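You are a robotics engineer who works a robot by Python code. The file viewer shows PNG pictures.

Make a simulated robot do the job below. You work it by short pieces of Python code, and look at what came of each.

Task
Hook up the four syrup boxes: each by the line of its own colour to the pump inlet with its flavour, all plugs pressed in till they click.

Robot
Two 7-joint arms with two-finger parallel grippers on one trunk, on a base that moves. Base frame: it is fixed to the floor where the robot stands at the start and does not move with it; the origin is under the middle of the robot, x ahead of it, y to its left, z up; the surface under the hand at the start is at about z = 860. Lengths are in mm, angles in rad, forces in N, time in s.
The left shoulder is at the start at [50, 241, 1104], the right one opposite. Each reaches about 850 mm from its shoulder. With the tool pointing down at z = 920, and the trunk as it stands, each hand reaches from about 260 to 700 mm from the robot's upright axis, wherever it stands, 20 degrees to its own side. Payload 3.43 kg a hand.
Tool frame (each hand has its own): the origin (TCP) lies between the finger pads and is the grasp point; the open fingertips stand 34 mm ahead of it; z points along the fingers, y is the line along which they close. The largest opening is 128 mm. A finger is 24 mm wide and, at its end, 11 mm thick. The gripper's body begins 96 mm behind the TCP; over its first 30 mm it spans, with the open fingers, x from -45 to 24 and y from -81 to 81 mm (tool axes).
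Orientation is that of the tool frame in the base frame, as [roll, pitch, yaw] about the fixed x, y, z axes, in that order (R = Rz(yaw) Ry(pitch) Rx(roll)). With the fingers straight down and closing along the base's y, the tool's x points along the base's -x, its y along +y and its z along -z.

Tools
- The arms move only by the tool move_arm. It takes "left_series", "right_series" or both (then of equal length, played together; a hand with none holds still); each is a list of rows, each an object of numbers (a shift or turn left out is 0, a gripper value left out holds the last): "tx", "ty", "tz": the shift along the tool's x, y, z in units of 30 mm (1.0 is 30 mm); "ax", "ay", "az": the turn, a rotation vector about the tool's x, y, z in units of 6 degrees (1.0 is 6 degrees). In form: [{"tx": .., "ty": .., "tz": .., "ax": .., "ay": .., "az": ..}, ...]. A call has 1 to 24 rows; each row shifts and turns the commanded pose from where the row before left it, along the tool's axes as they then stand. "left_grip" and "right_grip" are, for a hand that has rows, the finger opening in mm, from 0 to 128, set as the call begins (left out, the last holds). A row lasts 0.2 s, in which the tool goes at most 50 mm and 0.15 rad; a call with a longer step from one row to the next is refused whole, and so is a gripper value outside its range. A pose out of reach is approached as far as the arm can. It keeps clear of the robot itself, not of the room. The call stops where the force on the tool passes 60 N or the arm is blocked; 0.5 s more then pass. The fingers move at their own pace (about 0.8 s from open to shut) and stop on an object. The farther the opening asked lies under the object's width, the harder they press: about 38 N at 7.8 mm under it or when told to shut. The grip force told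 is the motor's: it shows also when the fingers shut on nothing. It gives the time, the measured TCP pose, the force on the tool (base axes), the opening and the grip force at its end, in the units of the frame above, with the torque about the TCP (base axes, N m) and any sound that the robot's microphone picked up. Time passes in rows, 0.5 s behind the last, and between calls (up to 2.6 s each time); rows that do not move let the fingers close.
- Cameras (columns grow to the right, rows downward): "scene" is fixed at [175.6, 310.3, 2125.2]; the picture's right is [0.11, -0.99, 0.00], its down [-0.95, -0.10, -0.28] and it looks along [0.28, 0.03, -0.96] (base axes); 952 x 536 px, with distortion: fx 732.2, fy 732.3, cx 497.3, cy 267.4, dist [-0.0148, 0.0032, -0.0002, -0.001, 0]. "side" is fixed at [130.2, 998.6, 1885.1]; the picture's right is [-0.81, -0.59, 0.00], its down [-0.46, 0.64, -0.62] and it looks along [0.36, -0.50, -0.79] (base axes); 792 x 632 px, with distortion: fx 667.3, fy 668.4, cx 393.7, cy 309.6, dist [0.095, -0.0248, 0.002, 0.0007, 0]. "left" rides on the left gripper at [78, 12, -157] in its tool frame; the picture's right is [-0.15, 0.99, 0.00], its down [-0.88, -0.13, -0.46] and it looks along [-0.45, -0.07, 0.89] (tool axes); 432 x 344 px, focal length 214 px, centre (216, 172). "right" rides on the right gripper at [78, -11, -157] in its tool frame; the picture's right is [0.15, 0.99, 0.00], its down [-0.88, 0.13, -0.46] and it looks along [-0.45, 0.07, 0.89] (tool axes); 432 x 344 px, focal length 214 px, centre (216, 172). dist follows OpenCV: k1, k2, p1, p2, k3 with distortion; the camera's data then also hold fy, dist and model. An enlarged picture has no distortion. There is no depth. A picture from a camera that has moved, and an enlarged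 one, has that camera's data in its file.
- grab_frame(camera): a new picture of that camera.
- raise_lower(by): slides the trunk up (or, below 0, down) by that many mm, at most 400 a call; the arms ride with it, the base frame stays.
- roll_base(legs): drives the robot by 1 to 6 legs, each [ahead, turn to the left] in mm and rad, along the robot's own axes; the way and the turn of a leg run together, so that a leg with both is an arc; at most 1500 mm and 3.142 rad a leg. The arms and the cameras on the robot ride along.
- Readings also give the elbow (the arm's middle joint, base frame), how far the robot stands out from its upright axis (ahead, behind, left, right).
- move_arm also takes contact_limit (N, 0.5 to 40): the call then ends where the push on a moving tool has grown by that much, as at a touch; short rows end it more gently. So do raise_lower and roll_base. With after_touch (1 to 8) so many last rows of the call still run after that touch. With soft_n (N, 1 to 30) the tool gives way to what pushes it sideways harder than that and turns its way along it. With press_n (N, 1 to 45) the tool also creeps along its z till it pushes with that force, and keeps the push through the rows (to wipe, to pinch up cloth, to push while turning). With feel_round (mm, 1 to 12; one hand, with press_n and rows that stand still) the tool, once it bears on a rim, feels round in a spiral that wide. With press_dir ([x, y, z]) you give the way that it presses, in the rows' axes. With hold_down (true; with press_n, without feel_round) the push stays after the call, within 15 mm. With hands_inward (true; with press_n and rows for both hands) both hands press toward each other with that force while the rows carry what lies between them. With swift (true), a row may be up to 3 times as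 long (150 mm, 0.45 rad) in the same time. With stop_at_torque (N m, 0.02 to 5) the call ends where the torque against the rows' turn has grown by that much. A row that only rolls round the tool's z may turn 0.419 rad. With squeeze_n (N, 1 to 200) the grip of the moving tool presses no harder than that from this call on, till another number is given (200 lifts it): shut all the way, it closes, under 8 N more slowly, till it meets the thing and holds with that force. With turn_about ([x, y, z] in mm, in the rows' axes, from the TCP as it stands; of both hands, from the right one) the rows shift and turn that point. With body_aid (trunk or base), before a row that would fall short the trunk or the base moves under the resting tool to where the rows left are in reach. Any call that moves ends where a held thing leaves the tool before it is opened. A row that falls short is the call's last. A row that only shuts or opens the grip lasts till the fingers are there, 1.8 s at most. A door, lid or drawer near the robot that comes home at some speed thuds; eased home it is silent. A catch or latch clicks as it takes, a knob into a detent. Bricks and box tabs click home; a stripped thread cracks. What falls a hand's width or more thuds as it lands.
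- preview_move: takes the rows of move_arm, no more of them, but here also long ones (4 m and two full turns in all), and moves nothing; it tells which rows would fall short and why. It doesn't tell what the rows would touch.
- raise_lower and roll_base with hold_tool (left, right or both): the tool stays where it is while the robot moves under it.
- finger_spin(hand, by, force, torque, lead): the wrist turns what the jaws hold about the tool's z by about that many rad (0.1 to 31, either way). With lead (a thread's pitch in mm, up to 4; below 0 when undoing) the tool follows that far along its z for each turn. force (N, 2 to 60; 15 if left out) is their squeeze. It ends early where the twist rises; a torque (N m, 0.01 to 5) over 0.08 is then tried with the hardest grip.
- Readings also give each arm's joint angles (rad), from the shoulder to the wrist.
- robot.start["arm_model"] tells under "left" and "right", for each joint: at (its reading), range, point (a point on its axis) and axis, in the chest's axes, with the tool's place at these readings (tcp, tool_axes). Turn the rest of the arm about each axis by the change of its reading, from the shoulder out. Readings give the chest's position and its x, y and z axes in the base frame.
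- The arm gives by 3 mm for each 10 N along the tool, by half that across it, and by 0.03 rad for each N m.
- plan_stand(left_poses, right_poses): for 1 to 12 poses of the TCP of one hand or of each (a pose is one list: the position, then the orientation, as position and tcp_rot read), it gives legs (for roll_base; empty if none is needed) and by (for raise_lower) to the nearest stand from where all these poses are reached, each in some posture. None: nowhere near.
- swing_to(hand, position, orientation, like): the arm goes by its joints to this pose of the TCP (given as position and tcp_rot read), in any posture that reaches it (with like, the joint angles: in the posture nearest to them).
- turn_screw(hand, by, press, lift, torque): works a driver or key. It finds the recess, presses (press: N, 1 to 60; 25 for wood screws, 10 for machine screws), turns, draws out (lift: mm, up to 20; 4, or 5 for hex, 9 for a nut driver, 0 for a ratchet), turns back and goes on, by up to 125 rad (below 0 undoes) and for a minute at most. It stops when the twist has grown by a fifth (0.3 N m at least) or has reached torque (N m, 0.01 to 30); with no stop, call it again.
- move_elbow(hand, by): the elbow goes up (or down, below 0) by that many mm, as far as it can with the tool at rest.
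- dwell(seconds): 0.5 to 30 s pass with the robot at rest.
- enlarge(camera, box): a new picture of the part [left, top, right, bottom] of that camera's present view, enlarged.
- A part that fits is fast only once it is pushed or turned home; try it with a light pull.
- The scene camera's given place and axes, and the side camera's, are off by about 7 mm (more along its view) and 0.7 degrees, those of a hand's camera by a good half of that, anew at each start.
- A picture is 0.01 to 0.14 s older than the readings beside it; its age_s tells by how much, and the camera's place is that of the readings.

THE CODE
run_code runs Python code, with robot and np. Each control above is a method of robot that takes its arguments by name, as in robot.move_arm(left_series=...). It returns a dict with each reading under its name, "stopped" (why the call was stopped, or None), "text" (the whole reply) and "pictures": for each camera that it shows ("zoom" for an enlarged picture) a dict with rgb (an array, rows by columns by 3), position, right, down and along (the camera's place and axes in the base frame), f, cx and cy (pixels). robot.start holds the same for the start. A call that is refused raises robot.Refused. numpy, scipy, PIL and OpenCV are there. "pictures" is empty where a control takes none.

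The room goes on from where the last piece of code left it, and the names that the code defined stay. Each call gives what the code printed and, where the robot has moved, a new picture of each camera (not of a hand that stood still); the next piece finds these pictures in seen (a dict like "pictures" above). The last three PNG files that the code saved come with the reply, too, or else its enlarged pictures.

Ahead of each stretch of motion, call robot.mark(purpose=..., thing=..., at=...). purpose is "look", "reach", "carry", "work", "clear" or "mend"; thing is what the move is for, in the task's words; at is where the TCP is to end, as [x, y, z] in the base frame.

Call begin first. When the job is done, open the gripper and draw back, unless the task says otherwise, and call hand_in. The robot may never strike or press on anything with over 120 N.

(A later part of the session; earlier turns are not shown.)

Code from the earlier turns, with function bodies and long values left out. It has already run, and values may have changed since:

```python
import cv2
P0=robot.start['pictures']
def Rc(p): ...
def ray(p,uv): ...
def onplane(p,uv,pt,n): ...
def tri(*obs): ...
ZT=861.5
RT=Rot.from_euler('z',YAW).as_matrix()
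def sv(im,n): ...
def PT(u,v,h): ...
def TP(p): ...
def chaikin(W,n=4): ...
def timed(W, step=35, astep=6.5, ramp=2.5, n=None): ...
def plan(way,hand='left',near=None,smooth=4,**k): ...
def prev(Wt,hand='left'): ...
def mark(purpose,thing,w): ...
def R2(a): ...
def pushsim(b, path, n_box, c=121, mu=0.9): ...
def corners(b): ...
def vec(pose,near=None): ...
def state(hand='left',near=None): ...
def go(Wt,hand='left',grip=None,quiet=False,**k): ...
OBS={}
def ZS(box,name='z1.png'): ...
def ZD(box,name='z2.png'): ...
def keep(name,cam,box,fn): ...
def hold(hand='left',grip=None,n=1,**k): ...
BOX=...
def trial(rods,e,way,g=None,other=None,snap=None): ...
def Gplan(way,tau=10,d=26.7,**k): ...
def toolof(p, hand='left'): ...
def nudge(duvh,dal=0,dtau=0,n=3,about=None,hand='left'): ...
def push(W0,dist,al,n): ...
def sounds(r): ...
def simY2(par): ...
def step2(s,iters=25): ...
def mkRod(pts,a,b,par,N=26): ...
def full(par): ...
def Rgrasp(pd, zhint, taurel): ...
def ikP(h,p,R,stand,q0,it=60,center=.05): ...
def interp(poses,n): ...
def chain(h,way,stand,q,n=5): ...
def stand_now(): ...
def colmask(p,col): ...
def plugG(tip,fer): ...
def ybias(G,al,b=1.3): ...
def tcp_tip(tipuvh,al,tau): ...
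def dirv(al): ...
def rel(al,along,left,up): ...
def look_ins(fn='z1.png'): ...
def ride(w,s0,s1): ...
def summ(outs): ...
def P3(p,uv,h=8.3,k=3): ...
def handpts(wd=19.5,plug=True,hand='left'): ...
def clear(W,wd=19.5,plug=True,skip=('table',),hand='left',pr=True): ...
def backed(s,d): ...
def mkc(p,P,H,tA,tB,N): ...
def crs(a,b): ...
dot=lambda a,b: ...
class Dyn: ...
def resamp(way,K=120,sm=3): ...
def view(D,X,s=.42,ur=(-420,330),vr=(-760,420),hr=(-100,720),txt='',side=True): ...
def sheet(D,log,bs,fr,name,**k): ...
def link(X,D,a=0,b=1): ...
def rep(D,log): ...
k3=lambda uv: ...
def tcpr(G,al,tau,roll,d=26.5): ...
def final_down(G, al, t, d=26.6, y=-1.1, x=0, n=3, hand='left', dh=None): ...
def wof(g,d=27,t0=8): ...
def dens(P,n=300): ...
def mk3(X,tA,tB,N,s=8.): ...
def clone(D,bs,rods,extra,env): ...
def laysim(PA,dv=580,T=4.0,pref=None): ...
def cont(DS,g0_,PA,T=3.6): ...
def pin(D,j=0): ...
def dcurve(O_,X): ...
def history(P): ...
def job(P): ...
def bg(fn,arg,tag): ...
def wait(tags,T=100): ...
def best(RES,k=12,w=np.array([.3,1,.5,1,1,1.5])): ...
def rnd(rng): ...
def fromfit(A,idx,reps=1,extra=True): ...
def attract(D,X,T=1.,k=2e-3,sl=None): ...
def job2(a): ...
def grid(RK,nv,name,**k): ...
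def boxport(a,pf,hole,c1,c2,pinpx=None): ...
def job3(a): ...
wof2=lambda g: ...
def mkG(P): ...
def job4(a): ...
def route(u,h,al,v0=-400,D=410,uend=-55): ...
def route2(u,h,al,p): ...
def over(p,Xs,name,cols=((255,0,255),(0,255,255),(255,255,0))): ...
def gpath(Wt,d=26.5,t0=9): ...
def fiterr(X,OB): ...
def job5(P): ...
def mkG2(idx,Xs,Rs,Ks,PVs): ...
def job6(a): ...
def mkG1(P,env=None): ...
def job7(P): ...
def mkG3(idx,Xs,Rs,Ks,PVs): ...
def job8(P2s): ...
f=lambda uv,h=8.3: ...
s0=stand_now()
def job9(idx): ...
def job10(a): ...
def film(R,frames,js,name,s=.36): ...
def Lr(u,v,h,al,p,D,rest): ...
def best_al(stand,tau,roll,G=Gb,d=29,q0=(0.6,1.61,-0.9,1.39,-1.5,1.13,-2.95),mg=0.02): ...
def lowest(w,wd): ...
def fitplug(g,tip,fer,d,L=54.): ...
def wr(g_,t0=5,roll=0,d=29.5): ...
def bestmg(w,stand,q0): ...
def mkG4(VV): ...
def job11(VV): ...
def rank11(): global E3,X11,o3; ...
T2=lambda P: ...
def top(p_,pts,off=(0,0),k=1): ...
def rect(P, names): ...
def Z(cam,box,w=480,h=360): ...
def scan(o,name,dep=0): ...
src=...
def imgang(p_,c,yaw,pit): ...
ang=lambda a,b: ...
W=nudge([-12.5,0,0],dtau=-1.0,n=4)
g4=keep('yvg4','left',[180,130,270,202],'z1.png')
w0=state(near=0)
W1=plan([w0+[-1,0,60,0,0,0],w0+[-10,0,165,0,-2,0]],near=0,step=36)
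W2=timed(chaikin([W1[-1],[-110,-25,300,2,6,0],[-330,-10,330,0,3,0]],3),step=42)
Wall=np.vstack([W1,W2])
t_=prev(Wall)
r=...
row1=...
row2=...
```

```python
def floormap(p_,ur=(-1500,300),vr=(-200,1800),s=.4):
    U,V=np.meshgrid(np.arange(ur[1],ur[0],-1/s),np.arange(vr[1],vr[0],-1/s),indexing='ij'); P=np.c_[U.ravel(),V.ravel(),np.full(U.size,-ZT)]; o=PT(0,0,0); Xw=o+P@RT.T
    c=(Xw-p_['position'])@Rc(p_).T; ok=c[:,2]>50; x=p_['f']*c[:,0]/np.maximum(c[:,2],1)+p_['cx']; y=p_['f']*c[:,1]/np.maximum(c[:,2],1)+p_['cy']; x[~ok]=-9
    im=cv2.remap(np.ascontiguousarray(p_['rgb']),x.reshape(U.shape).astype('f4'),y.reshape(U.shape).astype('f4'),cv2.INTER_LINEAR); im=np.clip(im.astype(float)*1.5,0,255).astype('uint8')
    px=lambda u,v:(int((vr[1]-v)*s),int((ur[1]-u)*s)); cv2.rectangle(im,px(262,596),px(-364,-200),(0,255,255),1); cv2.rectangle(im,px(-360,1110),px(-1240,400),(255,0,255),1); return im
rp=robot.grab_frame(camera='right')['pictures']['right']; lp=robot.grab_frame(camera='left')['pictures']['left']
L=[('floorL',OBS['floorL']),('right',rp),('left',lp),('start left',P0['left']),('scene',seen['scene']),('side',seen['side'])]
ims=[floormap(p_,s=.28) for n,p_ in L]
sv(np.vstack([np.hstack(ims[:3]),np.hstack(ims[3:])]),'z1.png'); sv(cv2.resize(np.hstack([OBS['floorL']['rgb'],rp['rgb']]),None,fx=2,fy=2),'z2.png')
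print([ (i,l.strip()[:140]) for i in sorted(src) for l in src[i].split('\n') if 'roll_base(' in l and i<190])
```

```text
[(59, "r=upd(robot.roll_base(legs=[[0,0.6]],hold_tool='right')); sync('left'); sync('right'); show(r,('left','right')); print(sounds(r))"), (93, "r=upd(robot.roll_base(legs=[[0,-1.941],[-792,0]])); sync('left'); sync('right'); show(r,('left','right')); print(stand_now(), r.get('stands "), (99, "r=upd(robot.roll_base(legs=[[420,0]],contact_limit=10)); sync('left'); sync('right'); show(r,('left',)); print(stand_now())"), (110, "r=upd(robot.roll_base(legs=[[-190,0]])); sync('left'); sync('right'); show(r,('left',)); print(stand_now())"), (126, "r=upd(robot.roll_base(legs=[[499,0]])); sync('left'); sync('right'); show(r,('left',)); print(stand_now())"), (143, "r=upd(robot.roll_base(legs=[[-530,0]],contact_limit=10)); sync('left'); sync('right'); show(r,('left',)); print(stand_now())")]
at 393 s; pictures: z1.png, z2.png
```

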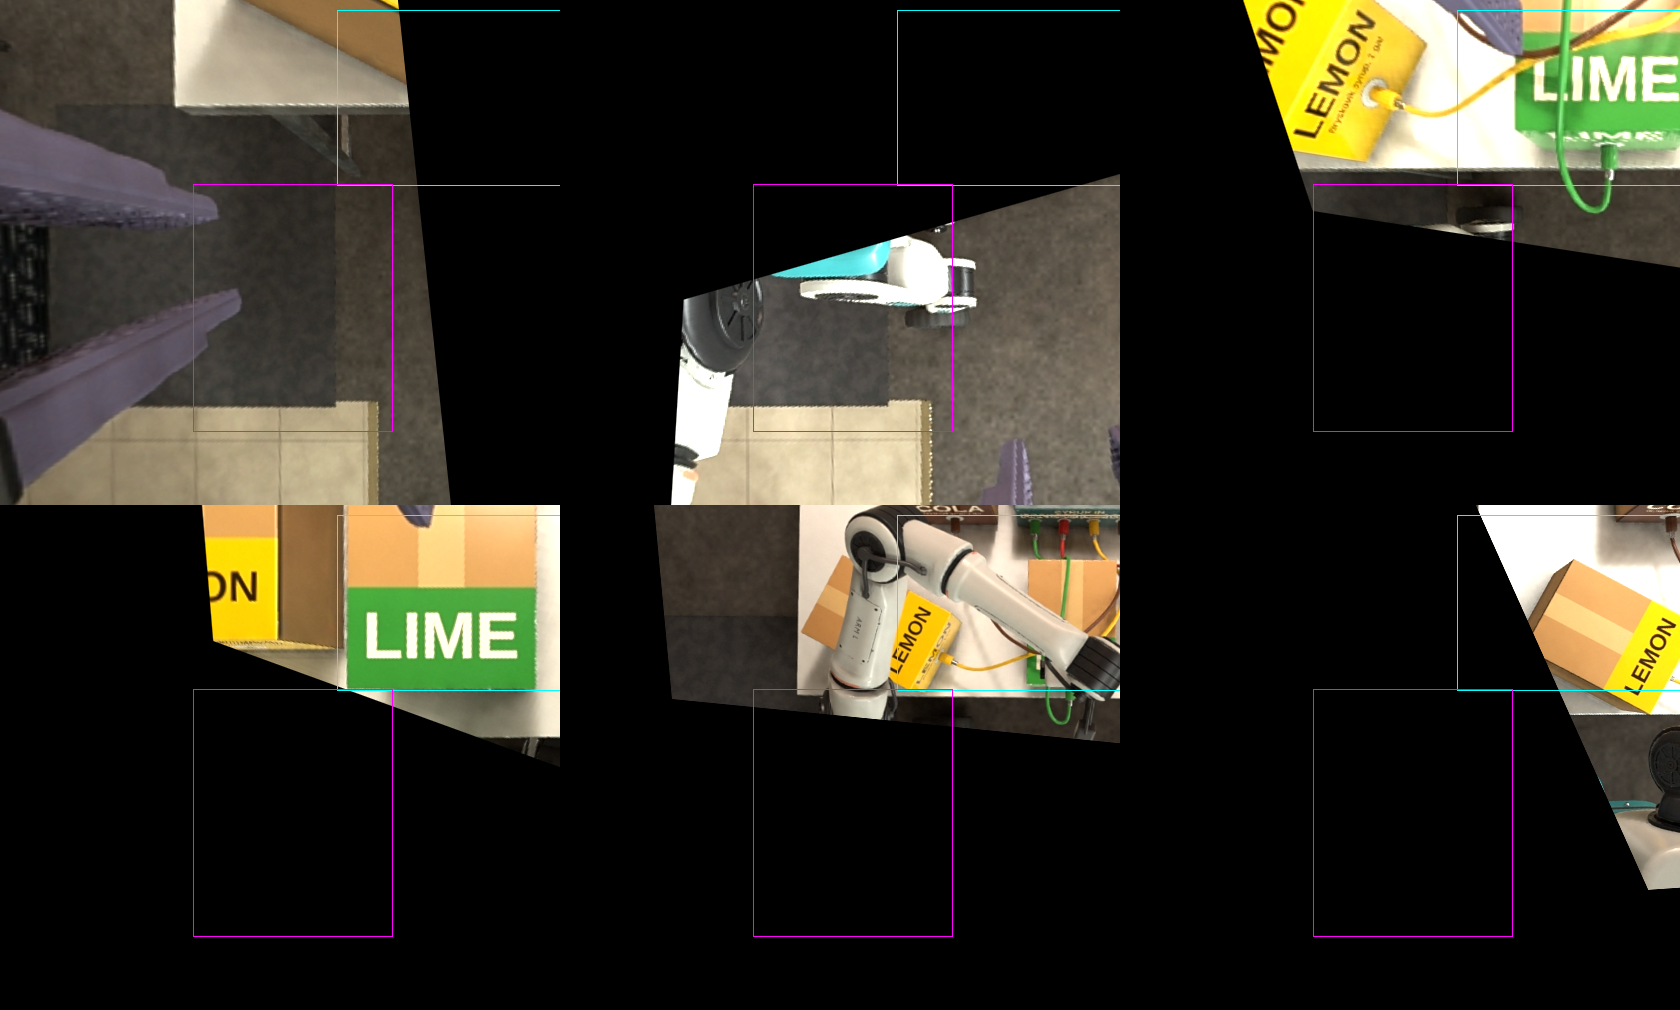

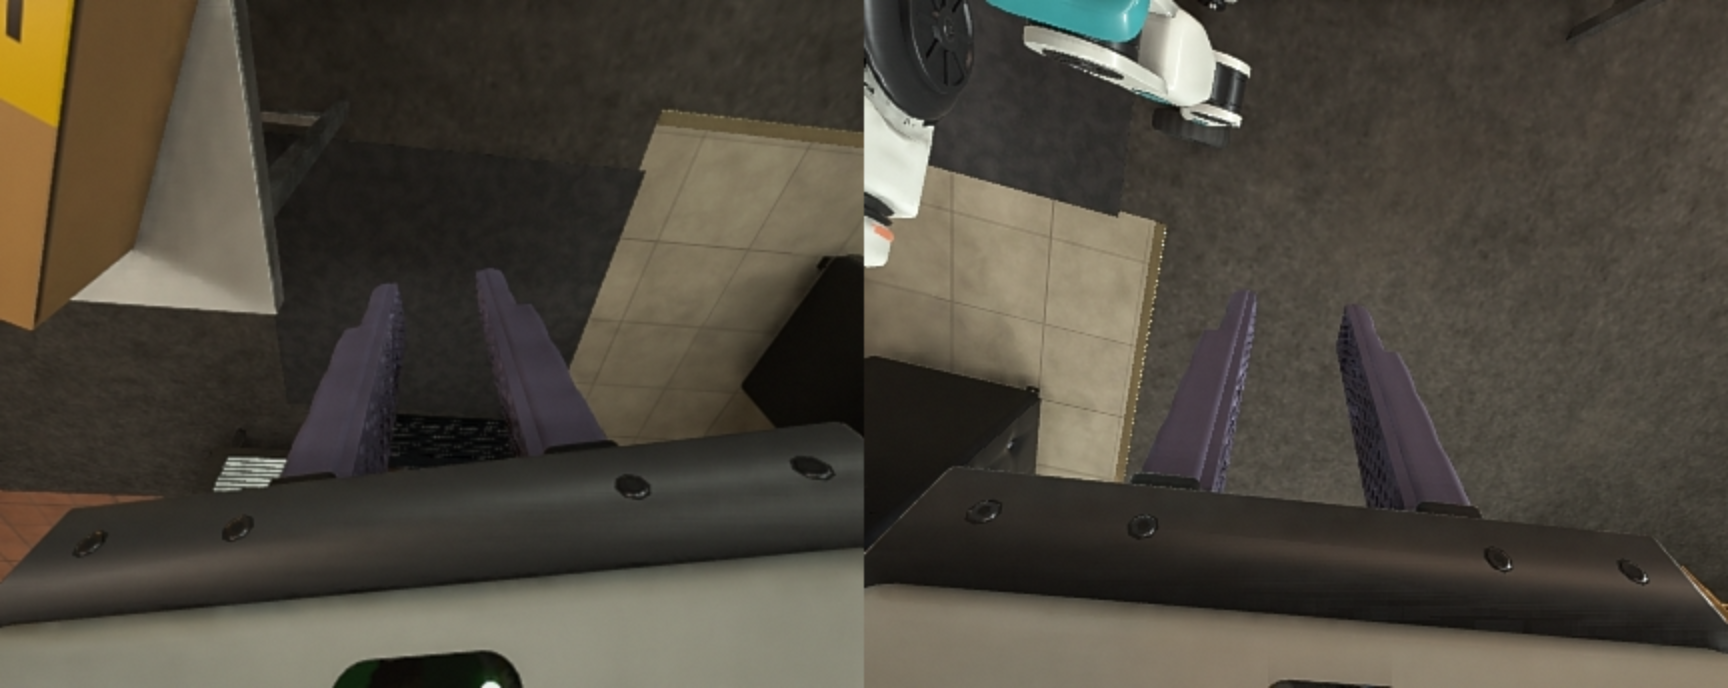

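```python
i_=[i for i in sorted(src) if 'class Dyn' in src[i]]; print(i_); s_=src[i_[-1]]; print(s_[s_.index('class Dyn'):][:5200])
print([i for i in sorted(src) if 'Dyn.step=' in src[i] or 'Dyn.run=' in src[i] or 'Dyn.broad=' in src[i]])
zs=ZS([270,105,450,205],'z1.png'); zd=ZD([150,270,330,420],'z2.png')
```

```text
[119]
class Dyn:
    # hoses as chains of segments (first and last = plugs); batch of variants; mm, N, s
    def __init__(s,Xs,pars,boxes):
        s.B=B=len(pars); s.pars=pars; X=np.vstack(Xs); n=len(X); s.n=n; s.off=np.cumsum([0]+[len(x) for x in Xs])
        D_=np.diff(X,axis=0); s.l=np.linalg.norm(D_,axis=1); s.ok=np.ones(n-1); s.ok[s.off[1:-1]-1]=0
        s.plug=np.zeros(n-1,bool); s.pA=s.off[:-1]; s.pB=s.off[1:]-2; s.plug[s.pA]=s.plug[s.pB]=True; s.rod=np.repeat(np.arange(len(Xs)),np.diff(s.off))[:-1]
        R=np.zeros((n-1,3,3))
        for j in range(n-1):
            d=D_[j]/s.l[j]
            if j in s.pA or not s.ok[j]: R[j]=Rplug(np.degrees(np.arctan2(d[1],d[0])),np.degrees(np.arcsin(d[2])))
            else: ax=np.cross(R[j-1][:,0],d); sn=np.linalg.norm(ax); R[j]=Rot.from_rotvec(ax/max(sn,1e-9)*np.arctan2(sn,R[j-1][:,0]@d)).as_matrix()@R[j-1]
        s.x=np.tile(X,(B,1,1)); s.v=0*s.x; s.R=np.tile(R,(B,1,1,1)); s.w=np.zeros((B,n-1,3)); s.k0=s.kap()[0].copy()
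        for j in range(n-2):  # rest shape is flat
            up=R[j].T@[0,0,1.]; s.k0[:,j]=up*(s.k0[0,j]@up)
        g=lambda k,d:np.array([p.get(k,d) for p in pars],float); s.mu=g('mu',.5); s.muh=g('muh',.6); s.ky=g('ky',1.); s.rf=g('rf',4.5)
        wl=4e-4; l0=20.; s.jok=s.ok[:-1]*s.ok[1:]; s.kb=(wl*g('Lg',240)**3/l0)[:,None,None]*s.jok[None,:,None]*np.array([.6,1,1])
        ws=np.where(s.plug[None],g('mp',330)[:,None],s.l[None])*wl*s.ok; s.W=np.zeros((B,n)); s.W[:,:-1]+=ws/2; s.W[:,1:]+=ws/2
        s.m=np.maximum(s.W,wl*l0)/9810; s.ks=2.*s.ok; s.I=np.where(s.plug,6e-4,1.3e-4)[None,:,None]; s.dt=2.5e-4; s.hold={}; s.t=0
        sg=[];tt=[];rr=[]
        for j in range(n-1):
            if not s.ok[j]: continue
            if s.plug[j]:
                for a,r_ in((4,4),(17,9.7),(37,9.7),(50,4.5)): sg.append(j); tt.append(a/53 if j in s.pA else 1-a/53); rr.append(r_)
            else: sg+=[j,j]; tt+=[.25,.75]; rr+=[3.5,3.5]
        s.sg,s.tt,s.rr=np.array(sg),np.array(tt),np.array(rr)
        s.bc=np.array([[b[0],b[1],(b[5]+b[6])/2] for b in boxes]); s.bh=np.array([[b[3],b[4],(b[6]-b[5])/2] for b in boxes]); s.bR=np.array([Rplug(b[2]) for b in boxes])
        I_,J_=np.triu_indices(n-1,5); k=(s.ok[I_]*s.ok[J_]>0); s.PI,s.PJ=I_[k],J_[k]
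    def kap(s):
        M=np.swapaxes(s.R[:,:-1],2,3)@s.R[:,1:]; tr=M[...,0,0]+M[...,1,1]+M[...,2,2]
        return np.stack([M[...,2,1]-M[...,1,2],M[...,0,2]-M[...,2,0],M[...,1,0]-M[...,0,1]],-1)/np.sqrt(np.maximum(1+tr,.1))[...,None]
    def broad(s):
        x=s.x; P=x[:,s.sg]+(x[:,s.sg+1]-x[:,s.sg])*s.tt[:,None]; l=np.einsum('bpkj,kji->bpki',P[:,:,None]-s.bc,s.bR); q=np.abs(l)-s.bh
        s.eb,s.ep,s.ek=np.nonzero(np.linalg.norm(np.maximum(q,0),axis=-1)<s.rr[:,None]+6)
        c=(x[:,:-1]+x[:,1:])/2; rad=np.where(s.plug,32,14); d=np.linalg.norm(c[:,s.PI]-c[:,s.PJ],axis=-1); b,k=np.nonzero(d<rad[s.PI]+rad[s.PJ]+4); i,j=s.PI[k],s.PJ[k]
        sw=s.plug[j]&~s.plug[i]; i,j=np.where(sw,j,i),np.where(sw,i,j); ph=s.plug[i]&~s.plug[j]
        s.hh=(b[~ph],i[~ph],j[~ph]); s.ph=(b[ph],i[ph],j[ph])
        U,_,V=np.linalg.svd(s.R); s.R=U@V
        kp=s.kap()-s.k0; nn=np.linalg.norm(kp,axis=-1)+1e-9; s.k0+=kp*(np.maximum(0,1-s.ky[:,None]*20/nn)*.3)[...,None]
    def step(s):
        x,v,R,w=s.x,s.v,s.R,s.w; n=s.n; B=s.B; dt=s.dt; d=R[...,0]; e=x[:,1:]-x[:,:-1]; ld=d*s.l[:,None]
        f=(e-ld+ 2e-4*(v[:,1:]-v[:,:-1]-crs(w,ld)))*s.ks[:,None]; F=np.zeros_like(x); F[:,:-1]+=f; F[:,1:]-=f; F[...,2]-=s.W; T=crs(ld,f)
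        M=np.einsum('bjik,bjk->bji',R[:,:-1]+R[:,1:],.5*s.kb*(s.kap()-s.k0))+(w[:,1:]-w[:,:-1])*(.05*s.jok[:,None]); T[:,:-1]+=M; T[:,1:]-=M
        xf,vf,df,wf,ef=x.reshape(-1,3),v.reshape(-1,3),d.reshape(-1,3),w.reshape(-1,3),e.reshape(-1,3)
        C=[]  # b, seg, t, offset to contact, normal, depth, other seg, other t, other offset, mu
        b,p,k=s.eb,s.ep,s.ek; j=s.sg[p]; t=s.tt[p]; P=xf[b*n+j]+ef[b*(n-1)+j]*t[:,None]; l=np.einsum('pj,pji->pi',P-s.bc[k],s.bR[k]); q=np.abs(l)-s.bh[k]; qp=np.maximum(q,0); do=np.sqrt(dot(qp,qp)); ins=do<1e-9
        dep=s.rr[p]-np.where(ins,q.max(1),do); m=dep>0
        nn=np.where(ins[m,None],np.eye(3)[q[m].argmax(1)],qp[m]/np.maximum(do[m],1e-9)[:,None])*np.sign(l[m]); nn=np.einsum('pij,pj->pi',s.bR[k[m]],nn); z=np.zeros(m.sum())
        C.append((b[m],j[m],t[m],-nn*s.rr[p[m],None],nn,dep[m],(z-1).astype(int),z,0*nn,s.mu[b[m]]))
        b,i,j=s.hh
        if len(b):
            p1,p2,e1,e2=xf[b*n+i],xf[b*n+j],ef[b*(n-1)+i],ef[b*(n-1)+j]; r_=p1-p2; a,ee,ff,c,bb=dot(e1,e1),dot(e2,e2),dot(e2,r_),dot(e1,r_),dot(e1,e2)
            t1=np.clip((bb*ff-c*ee)/(a*ee-bb*bb+1e-6),0,1); t2=np.clip((bb*t1+ff)/ee,0,1); t1=np.clip((bb*t2-c)/a,0,1); dd=r_+e1*t1[:,None]-e2*t2[:,None]; L=np.sqrt(dot(dd,dd))+1e-9; rad=np.where(s.plug[i],8,3.5); m=L<2*rad; nn=dd[m]/L[m,None]
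            C.append((b[m],i[m],t1[m],-nn*rad[m,None],nn,(2*rad-L)[m],j[m],t2[m],nn*rad[m,None],s.muh[b[m]]))
        b,i,j=s.ph
        if len(b):
            ts=np.linspace(0,1,13); ax=ef[b*(n-1)+i]; ax=ax/np.sqrt(dot(ax,ax))[:,None]; isA=np.isin(i,s.pA); rel_=(xf[b*n+j]-xf[b*n+i])[:,None]+ef[b*(n-1)+j][:,None]*ts[:,None]
            al=dot(rel_,ax[:,None]); rv=rel_-al[...,None]*ax[:,None]; ro=np.sqrt(dot(rv,rv
[153, 155]
at 393 s; pictures: z1.png, z2.png
```

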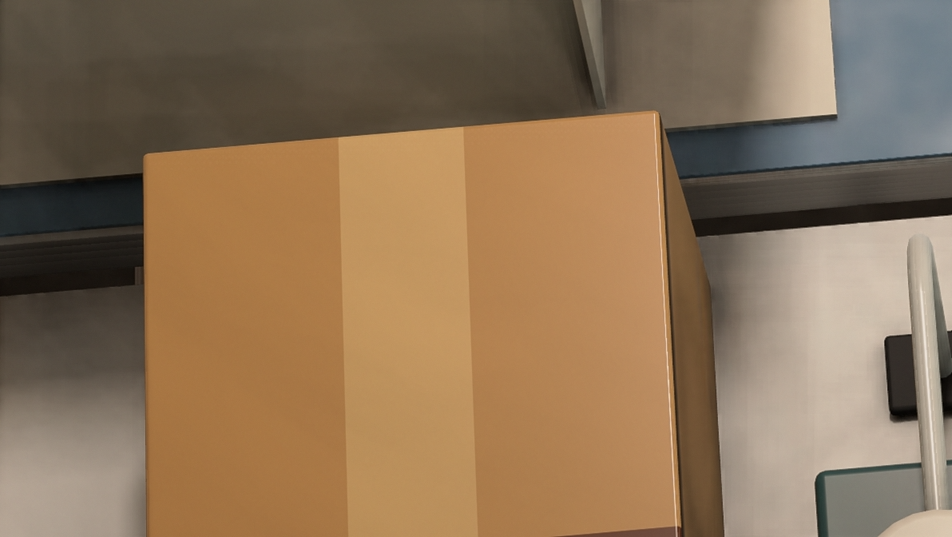

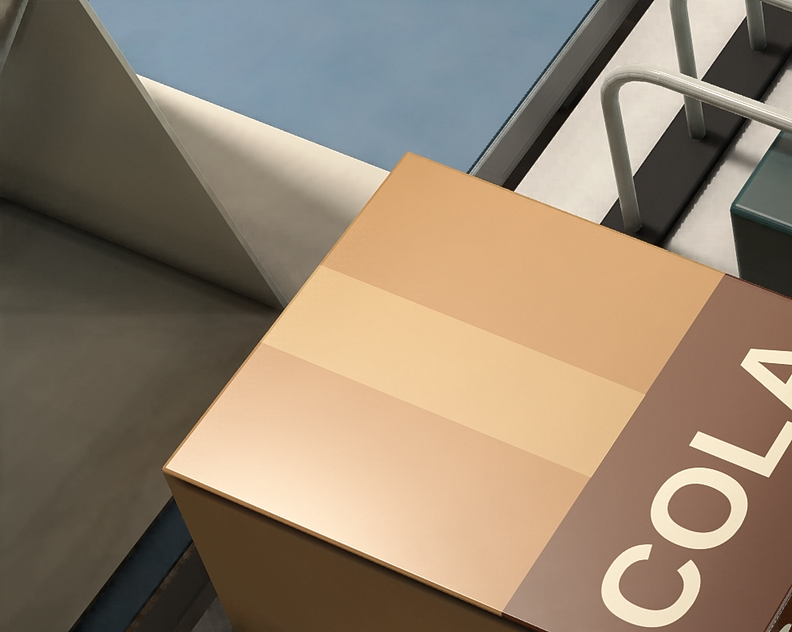

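```python
def edge(pa,a1,a2,pb,b1):
    o,d1=ray(pa,a1); _,d2=ray(pa,a2); return TP(onplane(pb,b1,o,np.cross(d1,d2)))
print('blue top edge',edge(zs,(683,178),(950,155),zd,(468,172)),edge(zs,(683,178),(950,155),zd,(598,0)))
print('band lower edge',edge(zs,(695,219),(950,197),zd,(497,180)),edge(zs,(695,219),(950,197),zd,(638,0)))
print('white edge',edge(zs,(700,237),(950,217),zd,(515,190)),edge(zs,(700,237),(950,217),zd,(662,0)))
print('cola rear top',top(zs,[(144,155),(658,111)]),top(zd,[(163,468),(407,152)]))
from scipy.optimize import least_squares
B0=np.array([-226.5,389.5,np.radians(62.3)])
def mkpath(x0,p,b0=B0,n=120):
    q=b0[:2]+R2(b0[2])@np.array([x0,85.01]); t=np.linspace(0,1,n); a=np.radians(p[0]+(p[1]-p[0])*t+p[3]*4*t*(1-t)); return q+np.cumsum(np.c_[np.cos(a),np.sin(a)],0)*p[2]/n
def outcome(x0,p,c=120,mu=.9,b0=B0):
    o,r_=pushsim(b0,mkpath(x0,p,b0),(0,-1),c,mu); BR=np.array([corners(b)['BR'] for b in o]); return o,r_,BR
for x0 in(80,95,105):
  for tg in((-177,250,3),(-176,256,10)):
    f_=lambda p:(lambda o,r_,BR:np.r_[o[-1][:2]-tg[:2],2*(np.degrees(o[-1][2])-tg[2]),.3*max(0,BR[BR[:,1]<275,0].max()+50) if (BR[:,1]<275).any() else 0,.05*p[3]])(*outcome(x0,p))
    s=least_squares(f_,[-15,-70,260,0],diff_step=1e-2,x_scale=[10,10,20,10]); o,r_,BR=outcome(x0,s.x)
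    print(x0,tg,np.round(s.x),'end',np.round(o[-1][:2]),round(np.degrees(o[-1][2]),1),'contact',np.round(r_),'corner u at v=290,254,220',np.round(np.interp([-290,-254,-220],-BR[:,1],BR[:,0])),np.round(BR[-1]))
```

```text
blue top edge [250.4 126.8  61.7] [260.9   1.9  42.6]
band lower edge [196.4 169.5 133.8] [257.4 -23.9  18.1]
white edge [235.5 116.7  45.2] [280.9 -75.  -44.6]
cola rear top [[239.7 338. ]
 [239.9 169.4]] [[240.9 336.5]
 [240.8 168.8]]
80 (-177, 250, 3) [ 70. -41. 320. -74.] end [-177.  250.] 3.0 contact [114.  85.] corner u at v=290,254,220 [-39. -44. -49.] [-53. 172.]
80 (-176, 256, 10) [ 68. -42. 287. -71.] end [-176.  256.] 10.0 contact [109.  85.] corner u at v=290,254,220 [-38. -41. -43.] [-43. 193.]
95 (-177, 250, 3) [ 19. -97. 290.  -8.] end [-179.  251.] 3.4 contact [98. 85.] corner u at v=290,254,220 [-20. -25. -34.] [-54. 173.]
95 (-176, 256, 10) [ 53. -31. 278. -75.] end [-176.  256.] 10.0 contact [114.  85.] corner u at v=290,254,220 [-41. -44. -45.] [-43. 193.]
105 (-177, 250, 3) [ 39. -38. 298. -64.] end [-177.  250.] 3.0 contact [118.  85.] corner u at v=290,254,220 [-41. -45. -50.] [-53. 171.]
105 (-176, 256, 10) [ 36. -33. 268. -65.] end [-176.  256.] 10.0 contact [114.  85.] corner u at v=290,254,220 [-41. -43. -45.] [-43. 193.]
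at 393 s; pictures: none, as the robot has not moved
```

```python
zs2=ZS([775,85,825,130],'z1.png'); zd2=ZD([385,95,435,135],'z2.png')
```

```text
at 393 s; pictures: z1.png, z2.png
```

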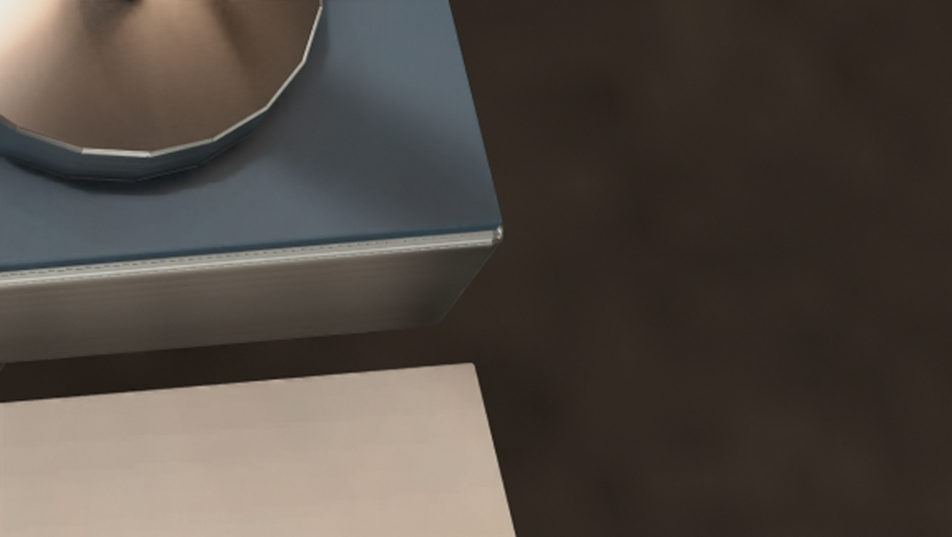

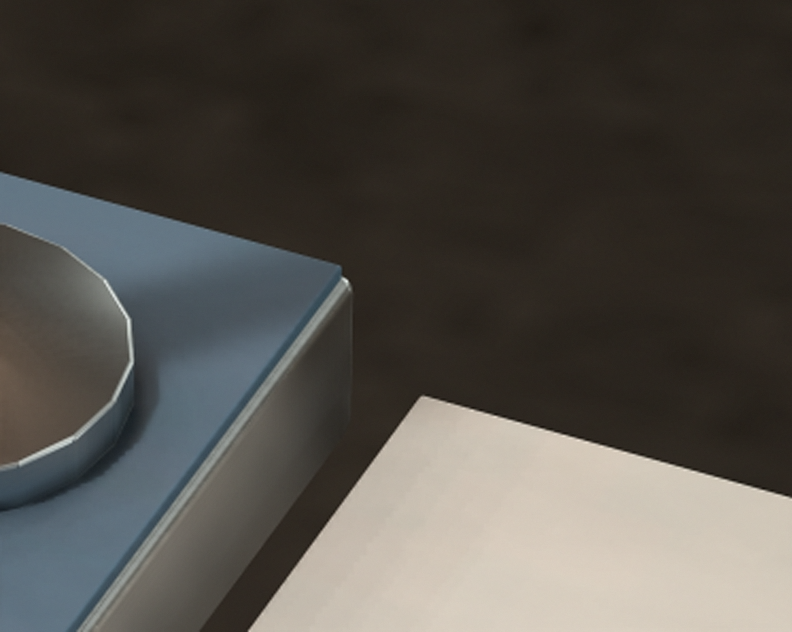

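```python
for nm,a_,b_ in(('blue top',(500,222),(341,267)),('band top',(500,236),(351,286)),('band low',(437,324),(349,428)),('white',(473,363),(423,396))):
    X,e=tri((zs2,a_),(zd2,b_)); print(nm,TP(X),e)
```

```text
blue top [ 274.6 -598.4   19.1] [0.1, 0.1]
band top [ 273.8 -599.8   15.2] [0.3, 0.3]
band low [ 273.4 -599.8  -11.8] [0.0, 0.0]
white [ 260.2 -598.7   -1. ] [0.0, 0.0]
at 393 s; pictures: none, as the robot has not moved
```

```python
def cornerpush(b0,path,c=120):
    b=np.array(b0,float); out=[b.copy()]; L=np.array([120,85.]); k=np.array([-L[1],L[0]]); Mi=np.linalg.inv(np.eye(2)+np.outer(k,k)/c**2); fd=[]
    for q in path:
        v=R2(b[2]).T@(q-b[:2])-L; f=Mi@v; b[:2]+=R2(b[2])@f; b[2]+=k@f/c**2; out.append(b.copy()); fd.append(np.degrees(np.arctan2(f[1],f[0]))%360)
    return np.array(out),np.array(fd)
def bez(b0,tg,p,n=100):
    A=corners(np.array(b0,float))['BL']; E=corners(np.r_[tg[:2],np.radians(tg[2])])['BL']; t=np.linspace(0,1,n+1)[1:,None]; d=E-A; nn=np.array([-d[1],d[0]])/np.linalg.norm(d)
    return A+d*t+nn*(p[0]*4*t*(1-t)+p[1]*4*t*(1-t)*(1-2*t))
def solvepush(b0,tg,c=120,w=.25,lim=-55):
    def f_(p):
        o,fd=cornerpush(b0,bez(b0,tg,p),c); BR=np.array([corners(b)['BR'] for b in o]); m=BR[:,1]<270
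        return np.r_[3*(np.degrees(o[-1][2])-tg[2]),w*max(0,BR[m,0].max()-lim) if m.any() else 0,.03*p[1],.01*p[0]]
    return least_squares(f_,[10.,0.]).x
for tg in((-178,250,3),(-178,250,0),(-178,254,8),(-178,245,-4)):
    tg=np.array(tg,float); p_=solvepush(B0,tg); path=bez(B0,tg,p_); print(tg,np.round(p_,1),'path',np.round(path[[19,39,59,79,99]]).tolist())
    for c in(105,120,135):
        o,fd=cornerpush(B0,path,c); BR=np.array([corners(b)['BR'] for b in o]); FR=np.array([corners(b)['FR'] for b in o]); FL=np.array([corners(b)['FL'] for b in o])
        print('   c',c,'end',np.round(o[-1][:2]),round(np.degrees(o[-1][2]),1),'corner u@290,254,220',np.round(np.interp([-290,-254,-220],-BR[:,1],BR[:,0])),'force dir in box',np.round(fd[[0,25,50,75,99]]),'min FR v',round(FR[:,1].min()),'min FL u',round(FL[:,0].min()))
```

```text
[-178.  250.    3.] [31.5 72.2] path [[-174.0, 529.0], [-141.0, 488.0], [-124.0, 430.0], [-105.0, 375.0], [-63.0, 341.0]]
   c 105 end [-189.  267.] -4.8 corner u@290,254,220 [-58. -67. -76.] force dir in box [312. 248. 233. 253.  15.] min FR v 171 min FL u -358
   c 120 end [-178.  250.] 3.0 corner u@290,254,220 [-47. -53. -59.] force dir in box [311. 250. 233. 250.   5.] min FR v 146 min FL u -358
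   c 135 end [-166.  236.] 10.3 corner u@290,254,220 [-37. -40. -42.] force dir in box [310. 252. 233. 248. 354.] min FR v 124 min FL u -358
[-178.  250.    0.] [36.5 76.2] path [[-170.0, 531.0], [-135.0, 489.0], [-118.0, 429.0], [-100.0, 371.0], [-58.0, 335.0]]
   c 105 end [-189.  268.] -8.2 corner u@290,254,220 [-58. -68. -79.] force dir in box [316. 251. 233. 255.  16.] min FR v 179 min FL u -358
   c 120 end [-178.  250.] 0.0 corner u@290,254,220 [-46. -53. -60.] force dir in box [314. 253. 234. 251.   7.] min FR v 152 min FL u -358
   c 135 end [-166.  235.] 7.7 corner u@290,254,220 [-36. -40. -43.] force dir in box [313. 255. 234. 248. 355.] min FR v 128 min FL u -358
[-178.  254.    8.] [26.5 51. ] path [[-185.0, 525.0], [-151.0, 488.0], [-130.0, 438.0], [-108.0, 389.0], [-71.0, 355.0]]
   c 105 end [-190.  268.] 0.7 corner u@290,254,220 [-56. -62. -69.] force dir in box [296. 247. 235. 252.   3.] min FR v 168 min FL u -358
   c 120 end [-178.  254.] 7.9 corner u@290,254,220 [-46. -49. -52.] force dir in box [297. 249. 236. 250. 349.] min FR v 147 min FL u -358
   c 135 end [-166.  243.] 14.5 corner u@290,254,220 [-36. -36. -35.] force dir in box [298. 251. 236. 248. 334.] min FR v 128 min FL u -358
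[-178.  245.   -4.] [40.6 82.6] path [[-164.0, 531.0], [-128.0, 487.0], [-113.0, 422.0], [-95.0, 360.0], [-52.0, 321.0]]
   c 105 end [-188.  265.] -12.7 corner u@290,254,220 [-57. -68. -81.] force dir in box [316. 253. 234. 258.  18.] min FR v 184 min FL u -358
   c 120 end [-178.  245.] -4.0 corner u@290,254,220 [-45. -53. -62.] force dir in box [314. 255. 234. 252.   9.] min FR v 154 min FL u -358
   c 135 end [-166.  228.] 4.2 corner u@290,254,220 [-34. -40. -45.] force dir in box [313. 256. 234. 249. 358.] min FR v 126 min FL u -358
at 393 s; pictures: none, as the robot has not moved
```

```python
def fpush(b0,p,c=120,n=60):
    b=np.array(b0,float); out=[b.copy()]; k=np.array([-85,120.]); ps=np.radians(np.interp(np.linspace(0,1,n),np.linspace(0,1,len(p)-1),p[1:]))
    for a in ps:
        f=np.array([np.cos(a),np.sin(a)])*p[0]/n; b[:2]+=R2(b[2])@f; b[2]+=k@f/c**2; out.append(b.copy())
    return np.array(out)
def solvef(b0,tg,c=120,hi=285,lim=-50,x0=None,K=4):
    def f_(p):
        o=fpush(b0,p,c); BR=np.array([corners(b)['BR'] for b in o]); m=BR[:,1]<262
        return np.r_[o[-1][:2]-tg[:2],1.5*(np.degrees(o[-1][2])-tg[2]),.3*max(0,BR[m,0].max()-lim) if m.any() else 0,.02*np.diff(p[1:])]
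    return least_squares(f_,x0 or [150]+[255]*K,bounds=([1]+[200]*K,[300]+[hi]*K)).x
for hi in(275,290):
  for tg in((-178,250,3),(-178,254,8)):
    p_=solvef(B0,np.array(tg,float),hi=hi); o=fpush(B0,p_); path=np.array([corners(b)['BL'] for b in o])[1:]; print(hi,tg,np.round(p_),'path',np.round(path[[11,23,35,47,59]]).tolist())
    for c in(105,120,135):
        o,fd=cornerpush(B0,path,c); BR=np.array([corners(b)['BR'] for b in o]); FR=np.array([corners(b)['FR'] for b in o])
        print('   c',c,'end',np.round(o[-1][:2]),round(np.degrees(o[-1][2]),1),'corner u@290,254,220',np.round(np.interp([-290,-254,-220],-BR[:,1],BR[:,0])),'force',np.round(fd[[0,15,30,45,59]]),'min FR v',round(FR[:,1].min()))
```

```text
275 (-178, 250, 3) [156. 275. 248. 245. 275.] path [[-184.0, 517.0], [-144.0, 483.0], [-117.0, 443.0], [-93.0, 398.0], [-63.0, 341.0]]
   c 105 end [-190.  266.] -4.8 corner u@290,254,220 [-49. -55. -62.] force [270. 253. 246. 256. 290.] min FR v 184
   c 120 end [-178.  250.] 3.1 corner u@290,254,220 [-38. -41. -45.] force [274. 255. 247. 254. 275.] min FR v 158
   c 135 end [-166.  236.] 10.3 corner u@290,254,220 [-28. -28. -28.] force [278. 256. 247. 252. 266.] min FR v 131
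275 (-178, 254, 8) [151. 275. 242. 244. 275.] path [[-188.0, 517.0], [-154.0, 485.0], [-129.0, 448.0], [-105.0, 407.0], [-72.0, 355.0]]
   c 105 end [-190.  268.] 0.8 corner u@290,254,220 [-52. -55. -61.] force [270. 248. 242. 255. 288.] min FR v 176
   c 120 end [-178.  254.] 8.0 corner u@290,254,220 [-41. -42. -44.] force [274. 250. 243. 253. 275.] min FR v 153
   c 135 end [-166.  242.] 14.6 corner u@290,254,220 [-31. -29. -28.] force [278. 252. 244. 252. 267.] min FR v 130
290 (-178, 250, 3) [160. 290. 241. 238. 290.] path [[-177.0, 520.0], [-142.0, 484.0], [-123.0, 444.0], [-102.0, 400.0], [-63.0, 341.0]]
   c 105 end [-190.  267.] -4.8 corner u@290,254,220 [-53. -60. -66.] force [286. 250. 239. 255. 310.] min FR v 179
   c 120 end [-178.  250.] 3.0 corner u@290,254,220 [-42. -46. -48.] force [289. 252. 239. 253. 290.] min FR v 157
   c 135 end [-166.  236.] 10.3 corner u@290,254,220 [-32. -32. -32.] force [291. 254. 240. 251. 278.] min FR v 131
290 (-178, 254, 8) [154. 284. 239. 235. 290.] path [[-183.0, 519.0], [-151.0, 485.0], [-133.0, 449.0], [-113.0, 408.0], [-71.0, 355.0]]
   c 105 end [-190.  268.] 0.9 corner u@290,254,220 [-55. -59. -63.] force [279. 248. 236. 252. 308.] min FR v 172
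   c 120 end [-178.  254.] 8.0 corner u@290,254,220 [-44. -46. -46.] force [283. 250. 237. 251. 290.] min FR v 152
   c 135 end [-166.  242.] 14.6 corner u@290,254,220 [-35. -33. -30.] force [286. 252. 238. 250. 279.] min FR v 130
at 393 s; pictures: none, as the robot has not moved
```

```python
BOX['cola']=(120.4,253,0,120,85,-1.5,128); BOX['lemon']=(-226.5,389.5,62.3,120,85,-1.5,128)
wc=np.array([-24,253,95,0,7,0.])
Wc=plan([[-200,130,300,0,5,0],[-50,250,215,0,7,0],wc+[-8,0,25,0,0,0],wc],near=0,step=38)
Wp=push(Wc[-1:],45,0,8)[1:]
print(len(Wc),prev(np.vstack([Wc,Wp]))); clear(Wc,wd=84,plug=False)
s0=stand_now()
for D_ in(400,425,450):
    s1=backed(s0,-D_); print(np.round(s1))
    for w_ in([-252,552,200,107,-5,0],[-250,545,84,107,-5,0],[-140,484,84,78,-5,0],[-57,330,84,47,-5,0]): print('   ',w_,bestmg(np.array(w_,float),s1,[0.5,2.0,-0.5,2.0,-1.4,1.3,0.3]))
```

```text
Traceback (most recent call last):
  File "code286", line 5, in <module>
    print(len(Wc),prev(np.vstack([Wc,Wp]))); clear(Wc,wd=84,plug=False)
                  ~~~~^^^^^^^^^^^^^^^^^^^^
  File "code12", line 57, in prev
    rows=rows_from(toposes(Wt),cur(hand)); return robot.preview_move(**{hand+'_series':rows})['text']
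                                                  ~~~~~~~~~~~~~~~~~~^^^^^^^^^^^^^^^^^^^^^^^^^
Refused: the rows must be a list of 1 to 24 entries
at 393 s; pictures: none, as the robot has not moved
```

```python
print(len(Wc),prev(np.vstack([Wc,Wp[3::4]]))); clear(Wc,wd=84,plug=False)
s0=stand_now()
for D_ in(400,425,450):
    s1=backed(s0,-D_); print(np.round(s1))
    for w_ in([-252,552,200,107,-5,0],[-250,545,84,107,-5,0],[-140,484,84,78,-5,0],[-57,330,84,47,-5,0]): print('   ',w_,bestmg(np.array(w_,float),s1,[0.5,2.0,-0.5,2.0,-1.4,1.3,0.3]))
```

```text
17 every row is in reach
{'cola': (9, 16.0, (-11, -53, 34))}
[-651.  800.  -89. 1202.]
    [-252, 552, 200, 107, -5, 0] (np.float64(0.1), [0.66, 2.16, -0.51, 2.41, -1.15, 1.32, 0.75])
    [-250, 545, 84, 107, -5, 0] (np.float64(0.07), [0.52, 1.97, -0.81, 2.45, -1.61, 1.09, 0.92])
    [-140, 484, 84, 78, -5, 0] (np.float64(0.55), [0.54, 1.86, -0.82, 1.97, -1.42, 1.16, -0.05])
    [-57, 330, 84, 47, -5, 0] (np.float64(0.62), [1.75, 1.2, -1.94, 1.03, -1.34, 1.38, -0.97])
[-652.  825.  -89. 1202.]
    [-252, 552, 200, 107, -5, 0] (np.float64(0.17), [0.55, 2.07, -0.4, 2.34, -1.19, 1.36, 0.79])
    [-250, 545, 84, 107, -5, 0] (np.float64(0.14), [0.42, 1.89, -0.67, 2.37, -1.6, 1.16, 0.93])
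    [-140, 484, 84, 78, -5, 0] (np.float64(0.62), [0.45, 1.77, -0.67, 1.89, -1.46, 1.23, -0.03])
    [-57, 330, 84, 47, -5, 0] (np.float64(0.62), [1.72, 1.09, -1.94, 0.88, -1.29, 1.38, -1.03])
[-652.  850.  -89. 1202.]
    [-252, 552, 200, 107, -5, 0] (np.float64(0.24), [0.41, 1.97, -0.25, 2.27, -1.23, 1.42, 0.83])
    [-250, 545, 84, 107, -5, 0] (np.float64(0.22), [0.31, 1.79, -0.5, 2.3, -1.61, 1.24, 0.93])
    [-140, 484, 84, 78, -5, 0] (np.float64(0.7), [0.2, 1.68, -0.35, 1.81, -1.5, 1.31, -0.03])
    [-57, 330, 84, 47, -5, 0] (np.float64(0.61), [1.68, 0.97, -1.96, 0.67, -1.22, 1.4, -1.11])
at 393 s; pictures: scene, side
```

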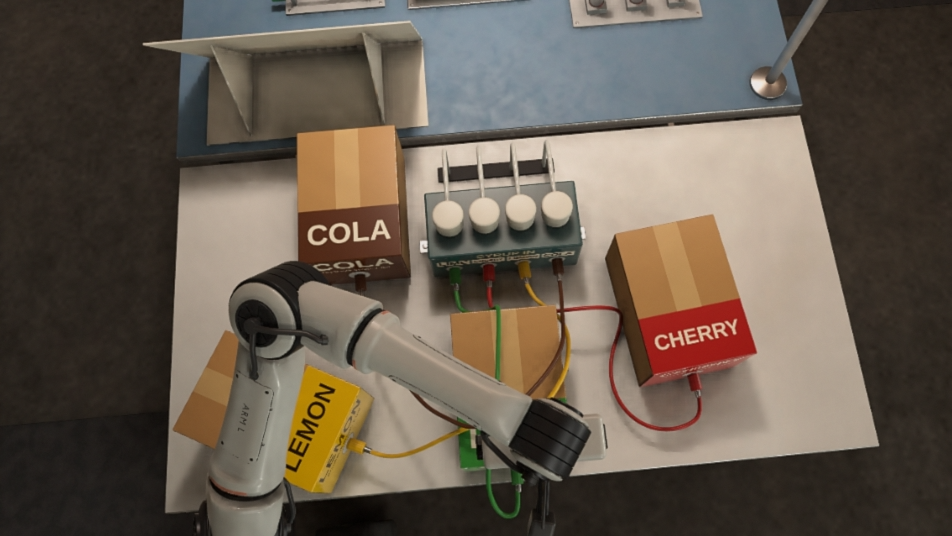

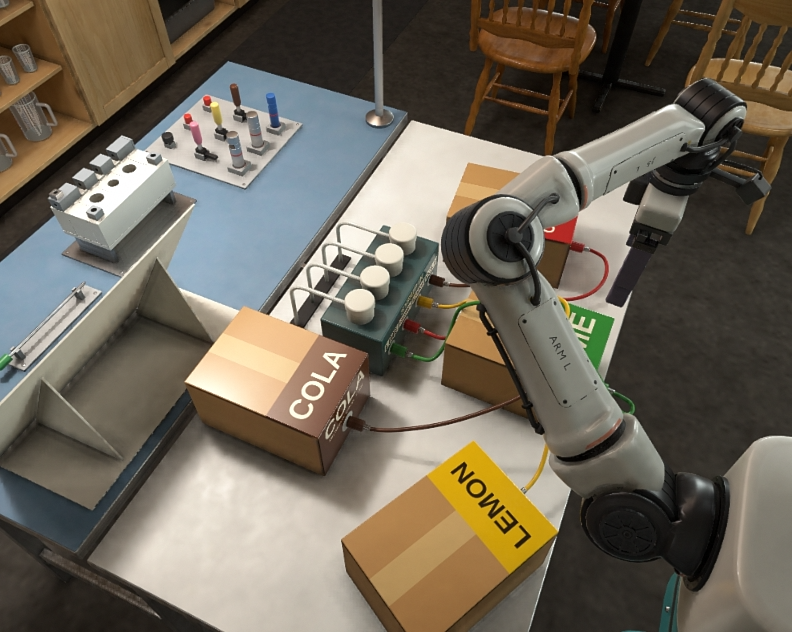

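```python
mark('reach','COLA syrup box',Wc[-1]); r=go(Wc,grip=84); print(sounds(r))
if not r['stopped'] and np.linalg.norm(r['left_ft_force'])<4:
    Wp=push(Wc[-1:],45,0,9)[1:]; mark('work','slide the COLA box back to make room for the LEMON box',Wp[-1])
    r=go(Wp,contact_limit=33); print(sounds(r))
zs=ZS([270,105,450,205],'z1.png')
```

```text
left meas [-22.  253.2  98.4  -0.4   6.9   0.3] aim [-24. 253.  95.   0.   7.  -0.] F [-0.5 -0.2  0.6] T [-0.01, 0.0, -0.03] w 83.8 gf 0.1 q [1.13, 2.25, -1.44, 2.0, -1.53, 1.24, -1.82]
t 397.1 stopped None {} base [-145.3, 616.9, -1.346] chest [-143.5, 616.7, 1200.3]
[]
left meas [ 15.3 250.5  96.   -0.3   5.2   0.4] aim [ 21. 253.  95.  -0.   7.   0.] F [-15.6   1.7  -0.4] T [0.01, 0.5, 0.2] w 83.8 gf 0.2 q [1.13, 2.18, -1.44, 1.81, -1.47, 1.25, -1.96]
t 399.3 stopped None {} base [-145.2, 617.0, -1.346] chest [-144.5, 613.8, 1200.6]
[]
at 399 s; pictures: scene, left, side, z1.png
```

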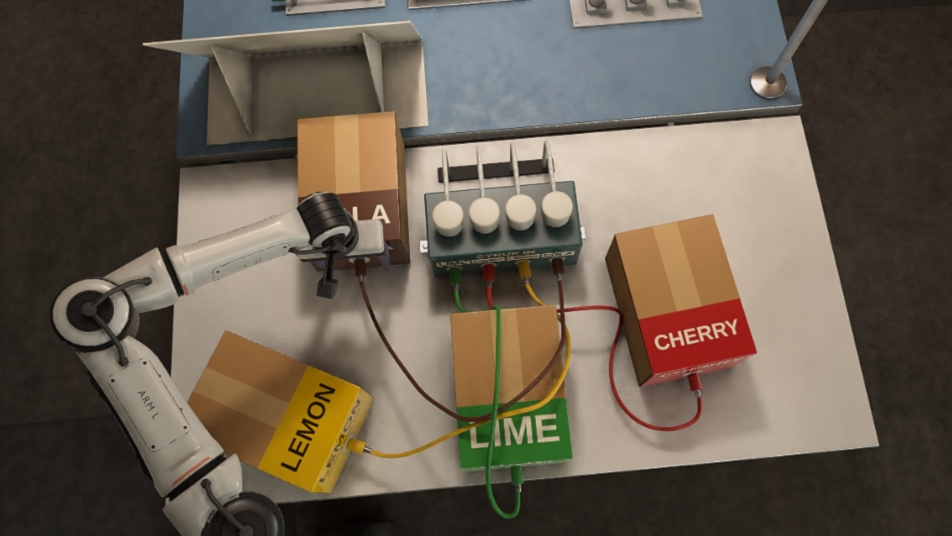

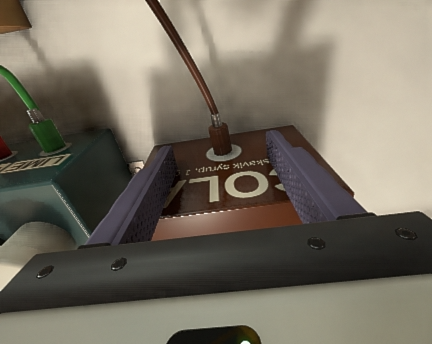

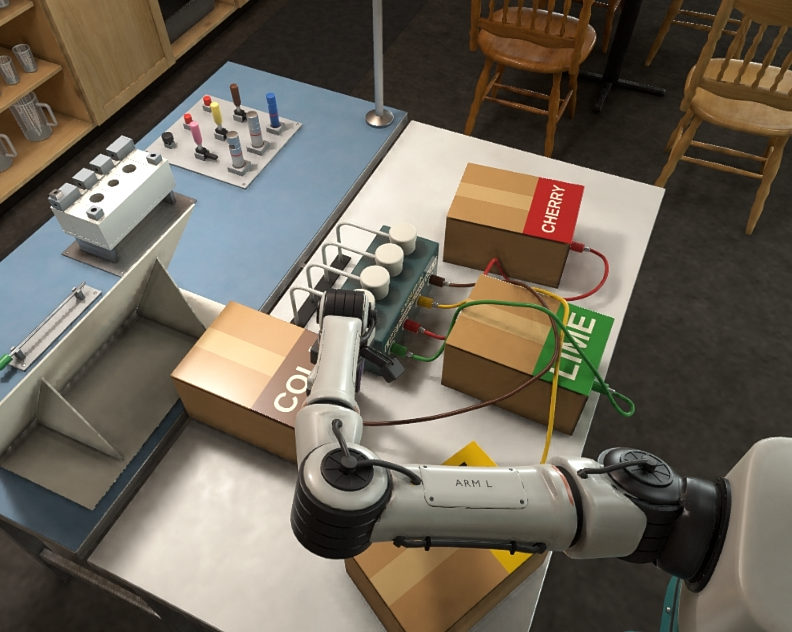

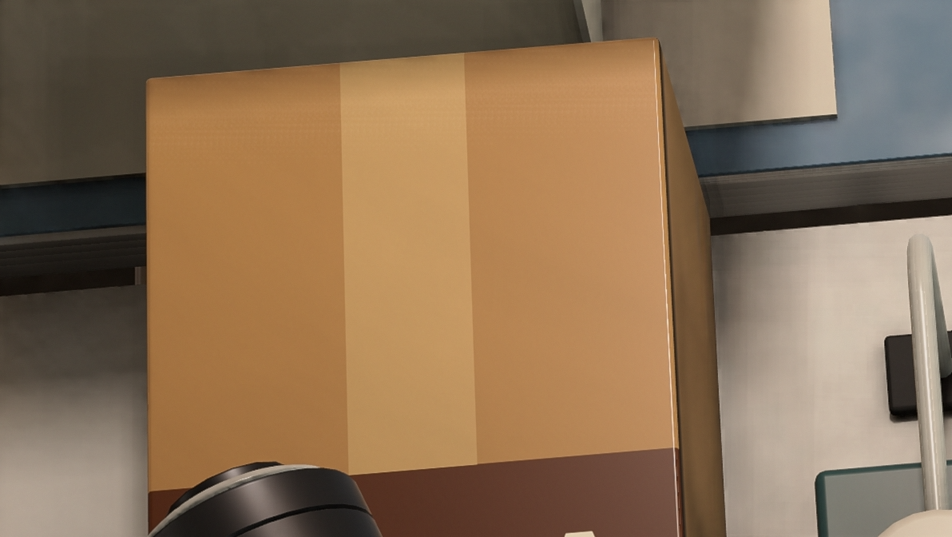

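```python
Tc=top(zs,[(147,80),(657,38)]); print(Tc)
BOX['cola']=(Tc[:,0].mean()-120,Tc[:,1].mean(),0,120,85,-1.5,128)
s0=stand_now(); s1=backed(s0,-432); w0=state(near=0)
wL=np.array([-254,562,215,107,-5,0.]); wpre=ride(wL,s1,s0); print('pre-drive pose for arriving above the corner',np.round(wpre))
W=plan([w0+[-28,0,10,0,0,0],w0+[-45,-5,120,8,-2,0],[-150,185,245,65,-2,0],wpre+[0,0,25,0,0,0]],near=0,step=36,astep=7.3); print(len(W),prev(W)); clear(W[2:],wd=84,plug=False)
```

```text
[[267.2 336.8]
 [266.9 168.5]]
pre-drive pose for arriving above the corner [-245.  130.  215.  107.   -5.    0.]
20 every row is in reach
{'cola': (22, 0.0, (-11, -53, 34))}
at 399 s; pictures: scene, side
```

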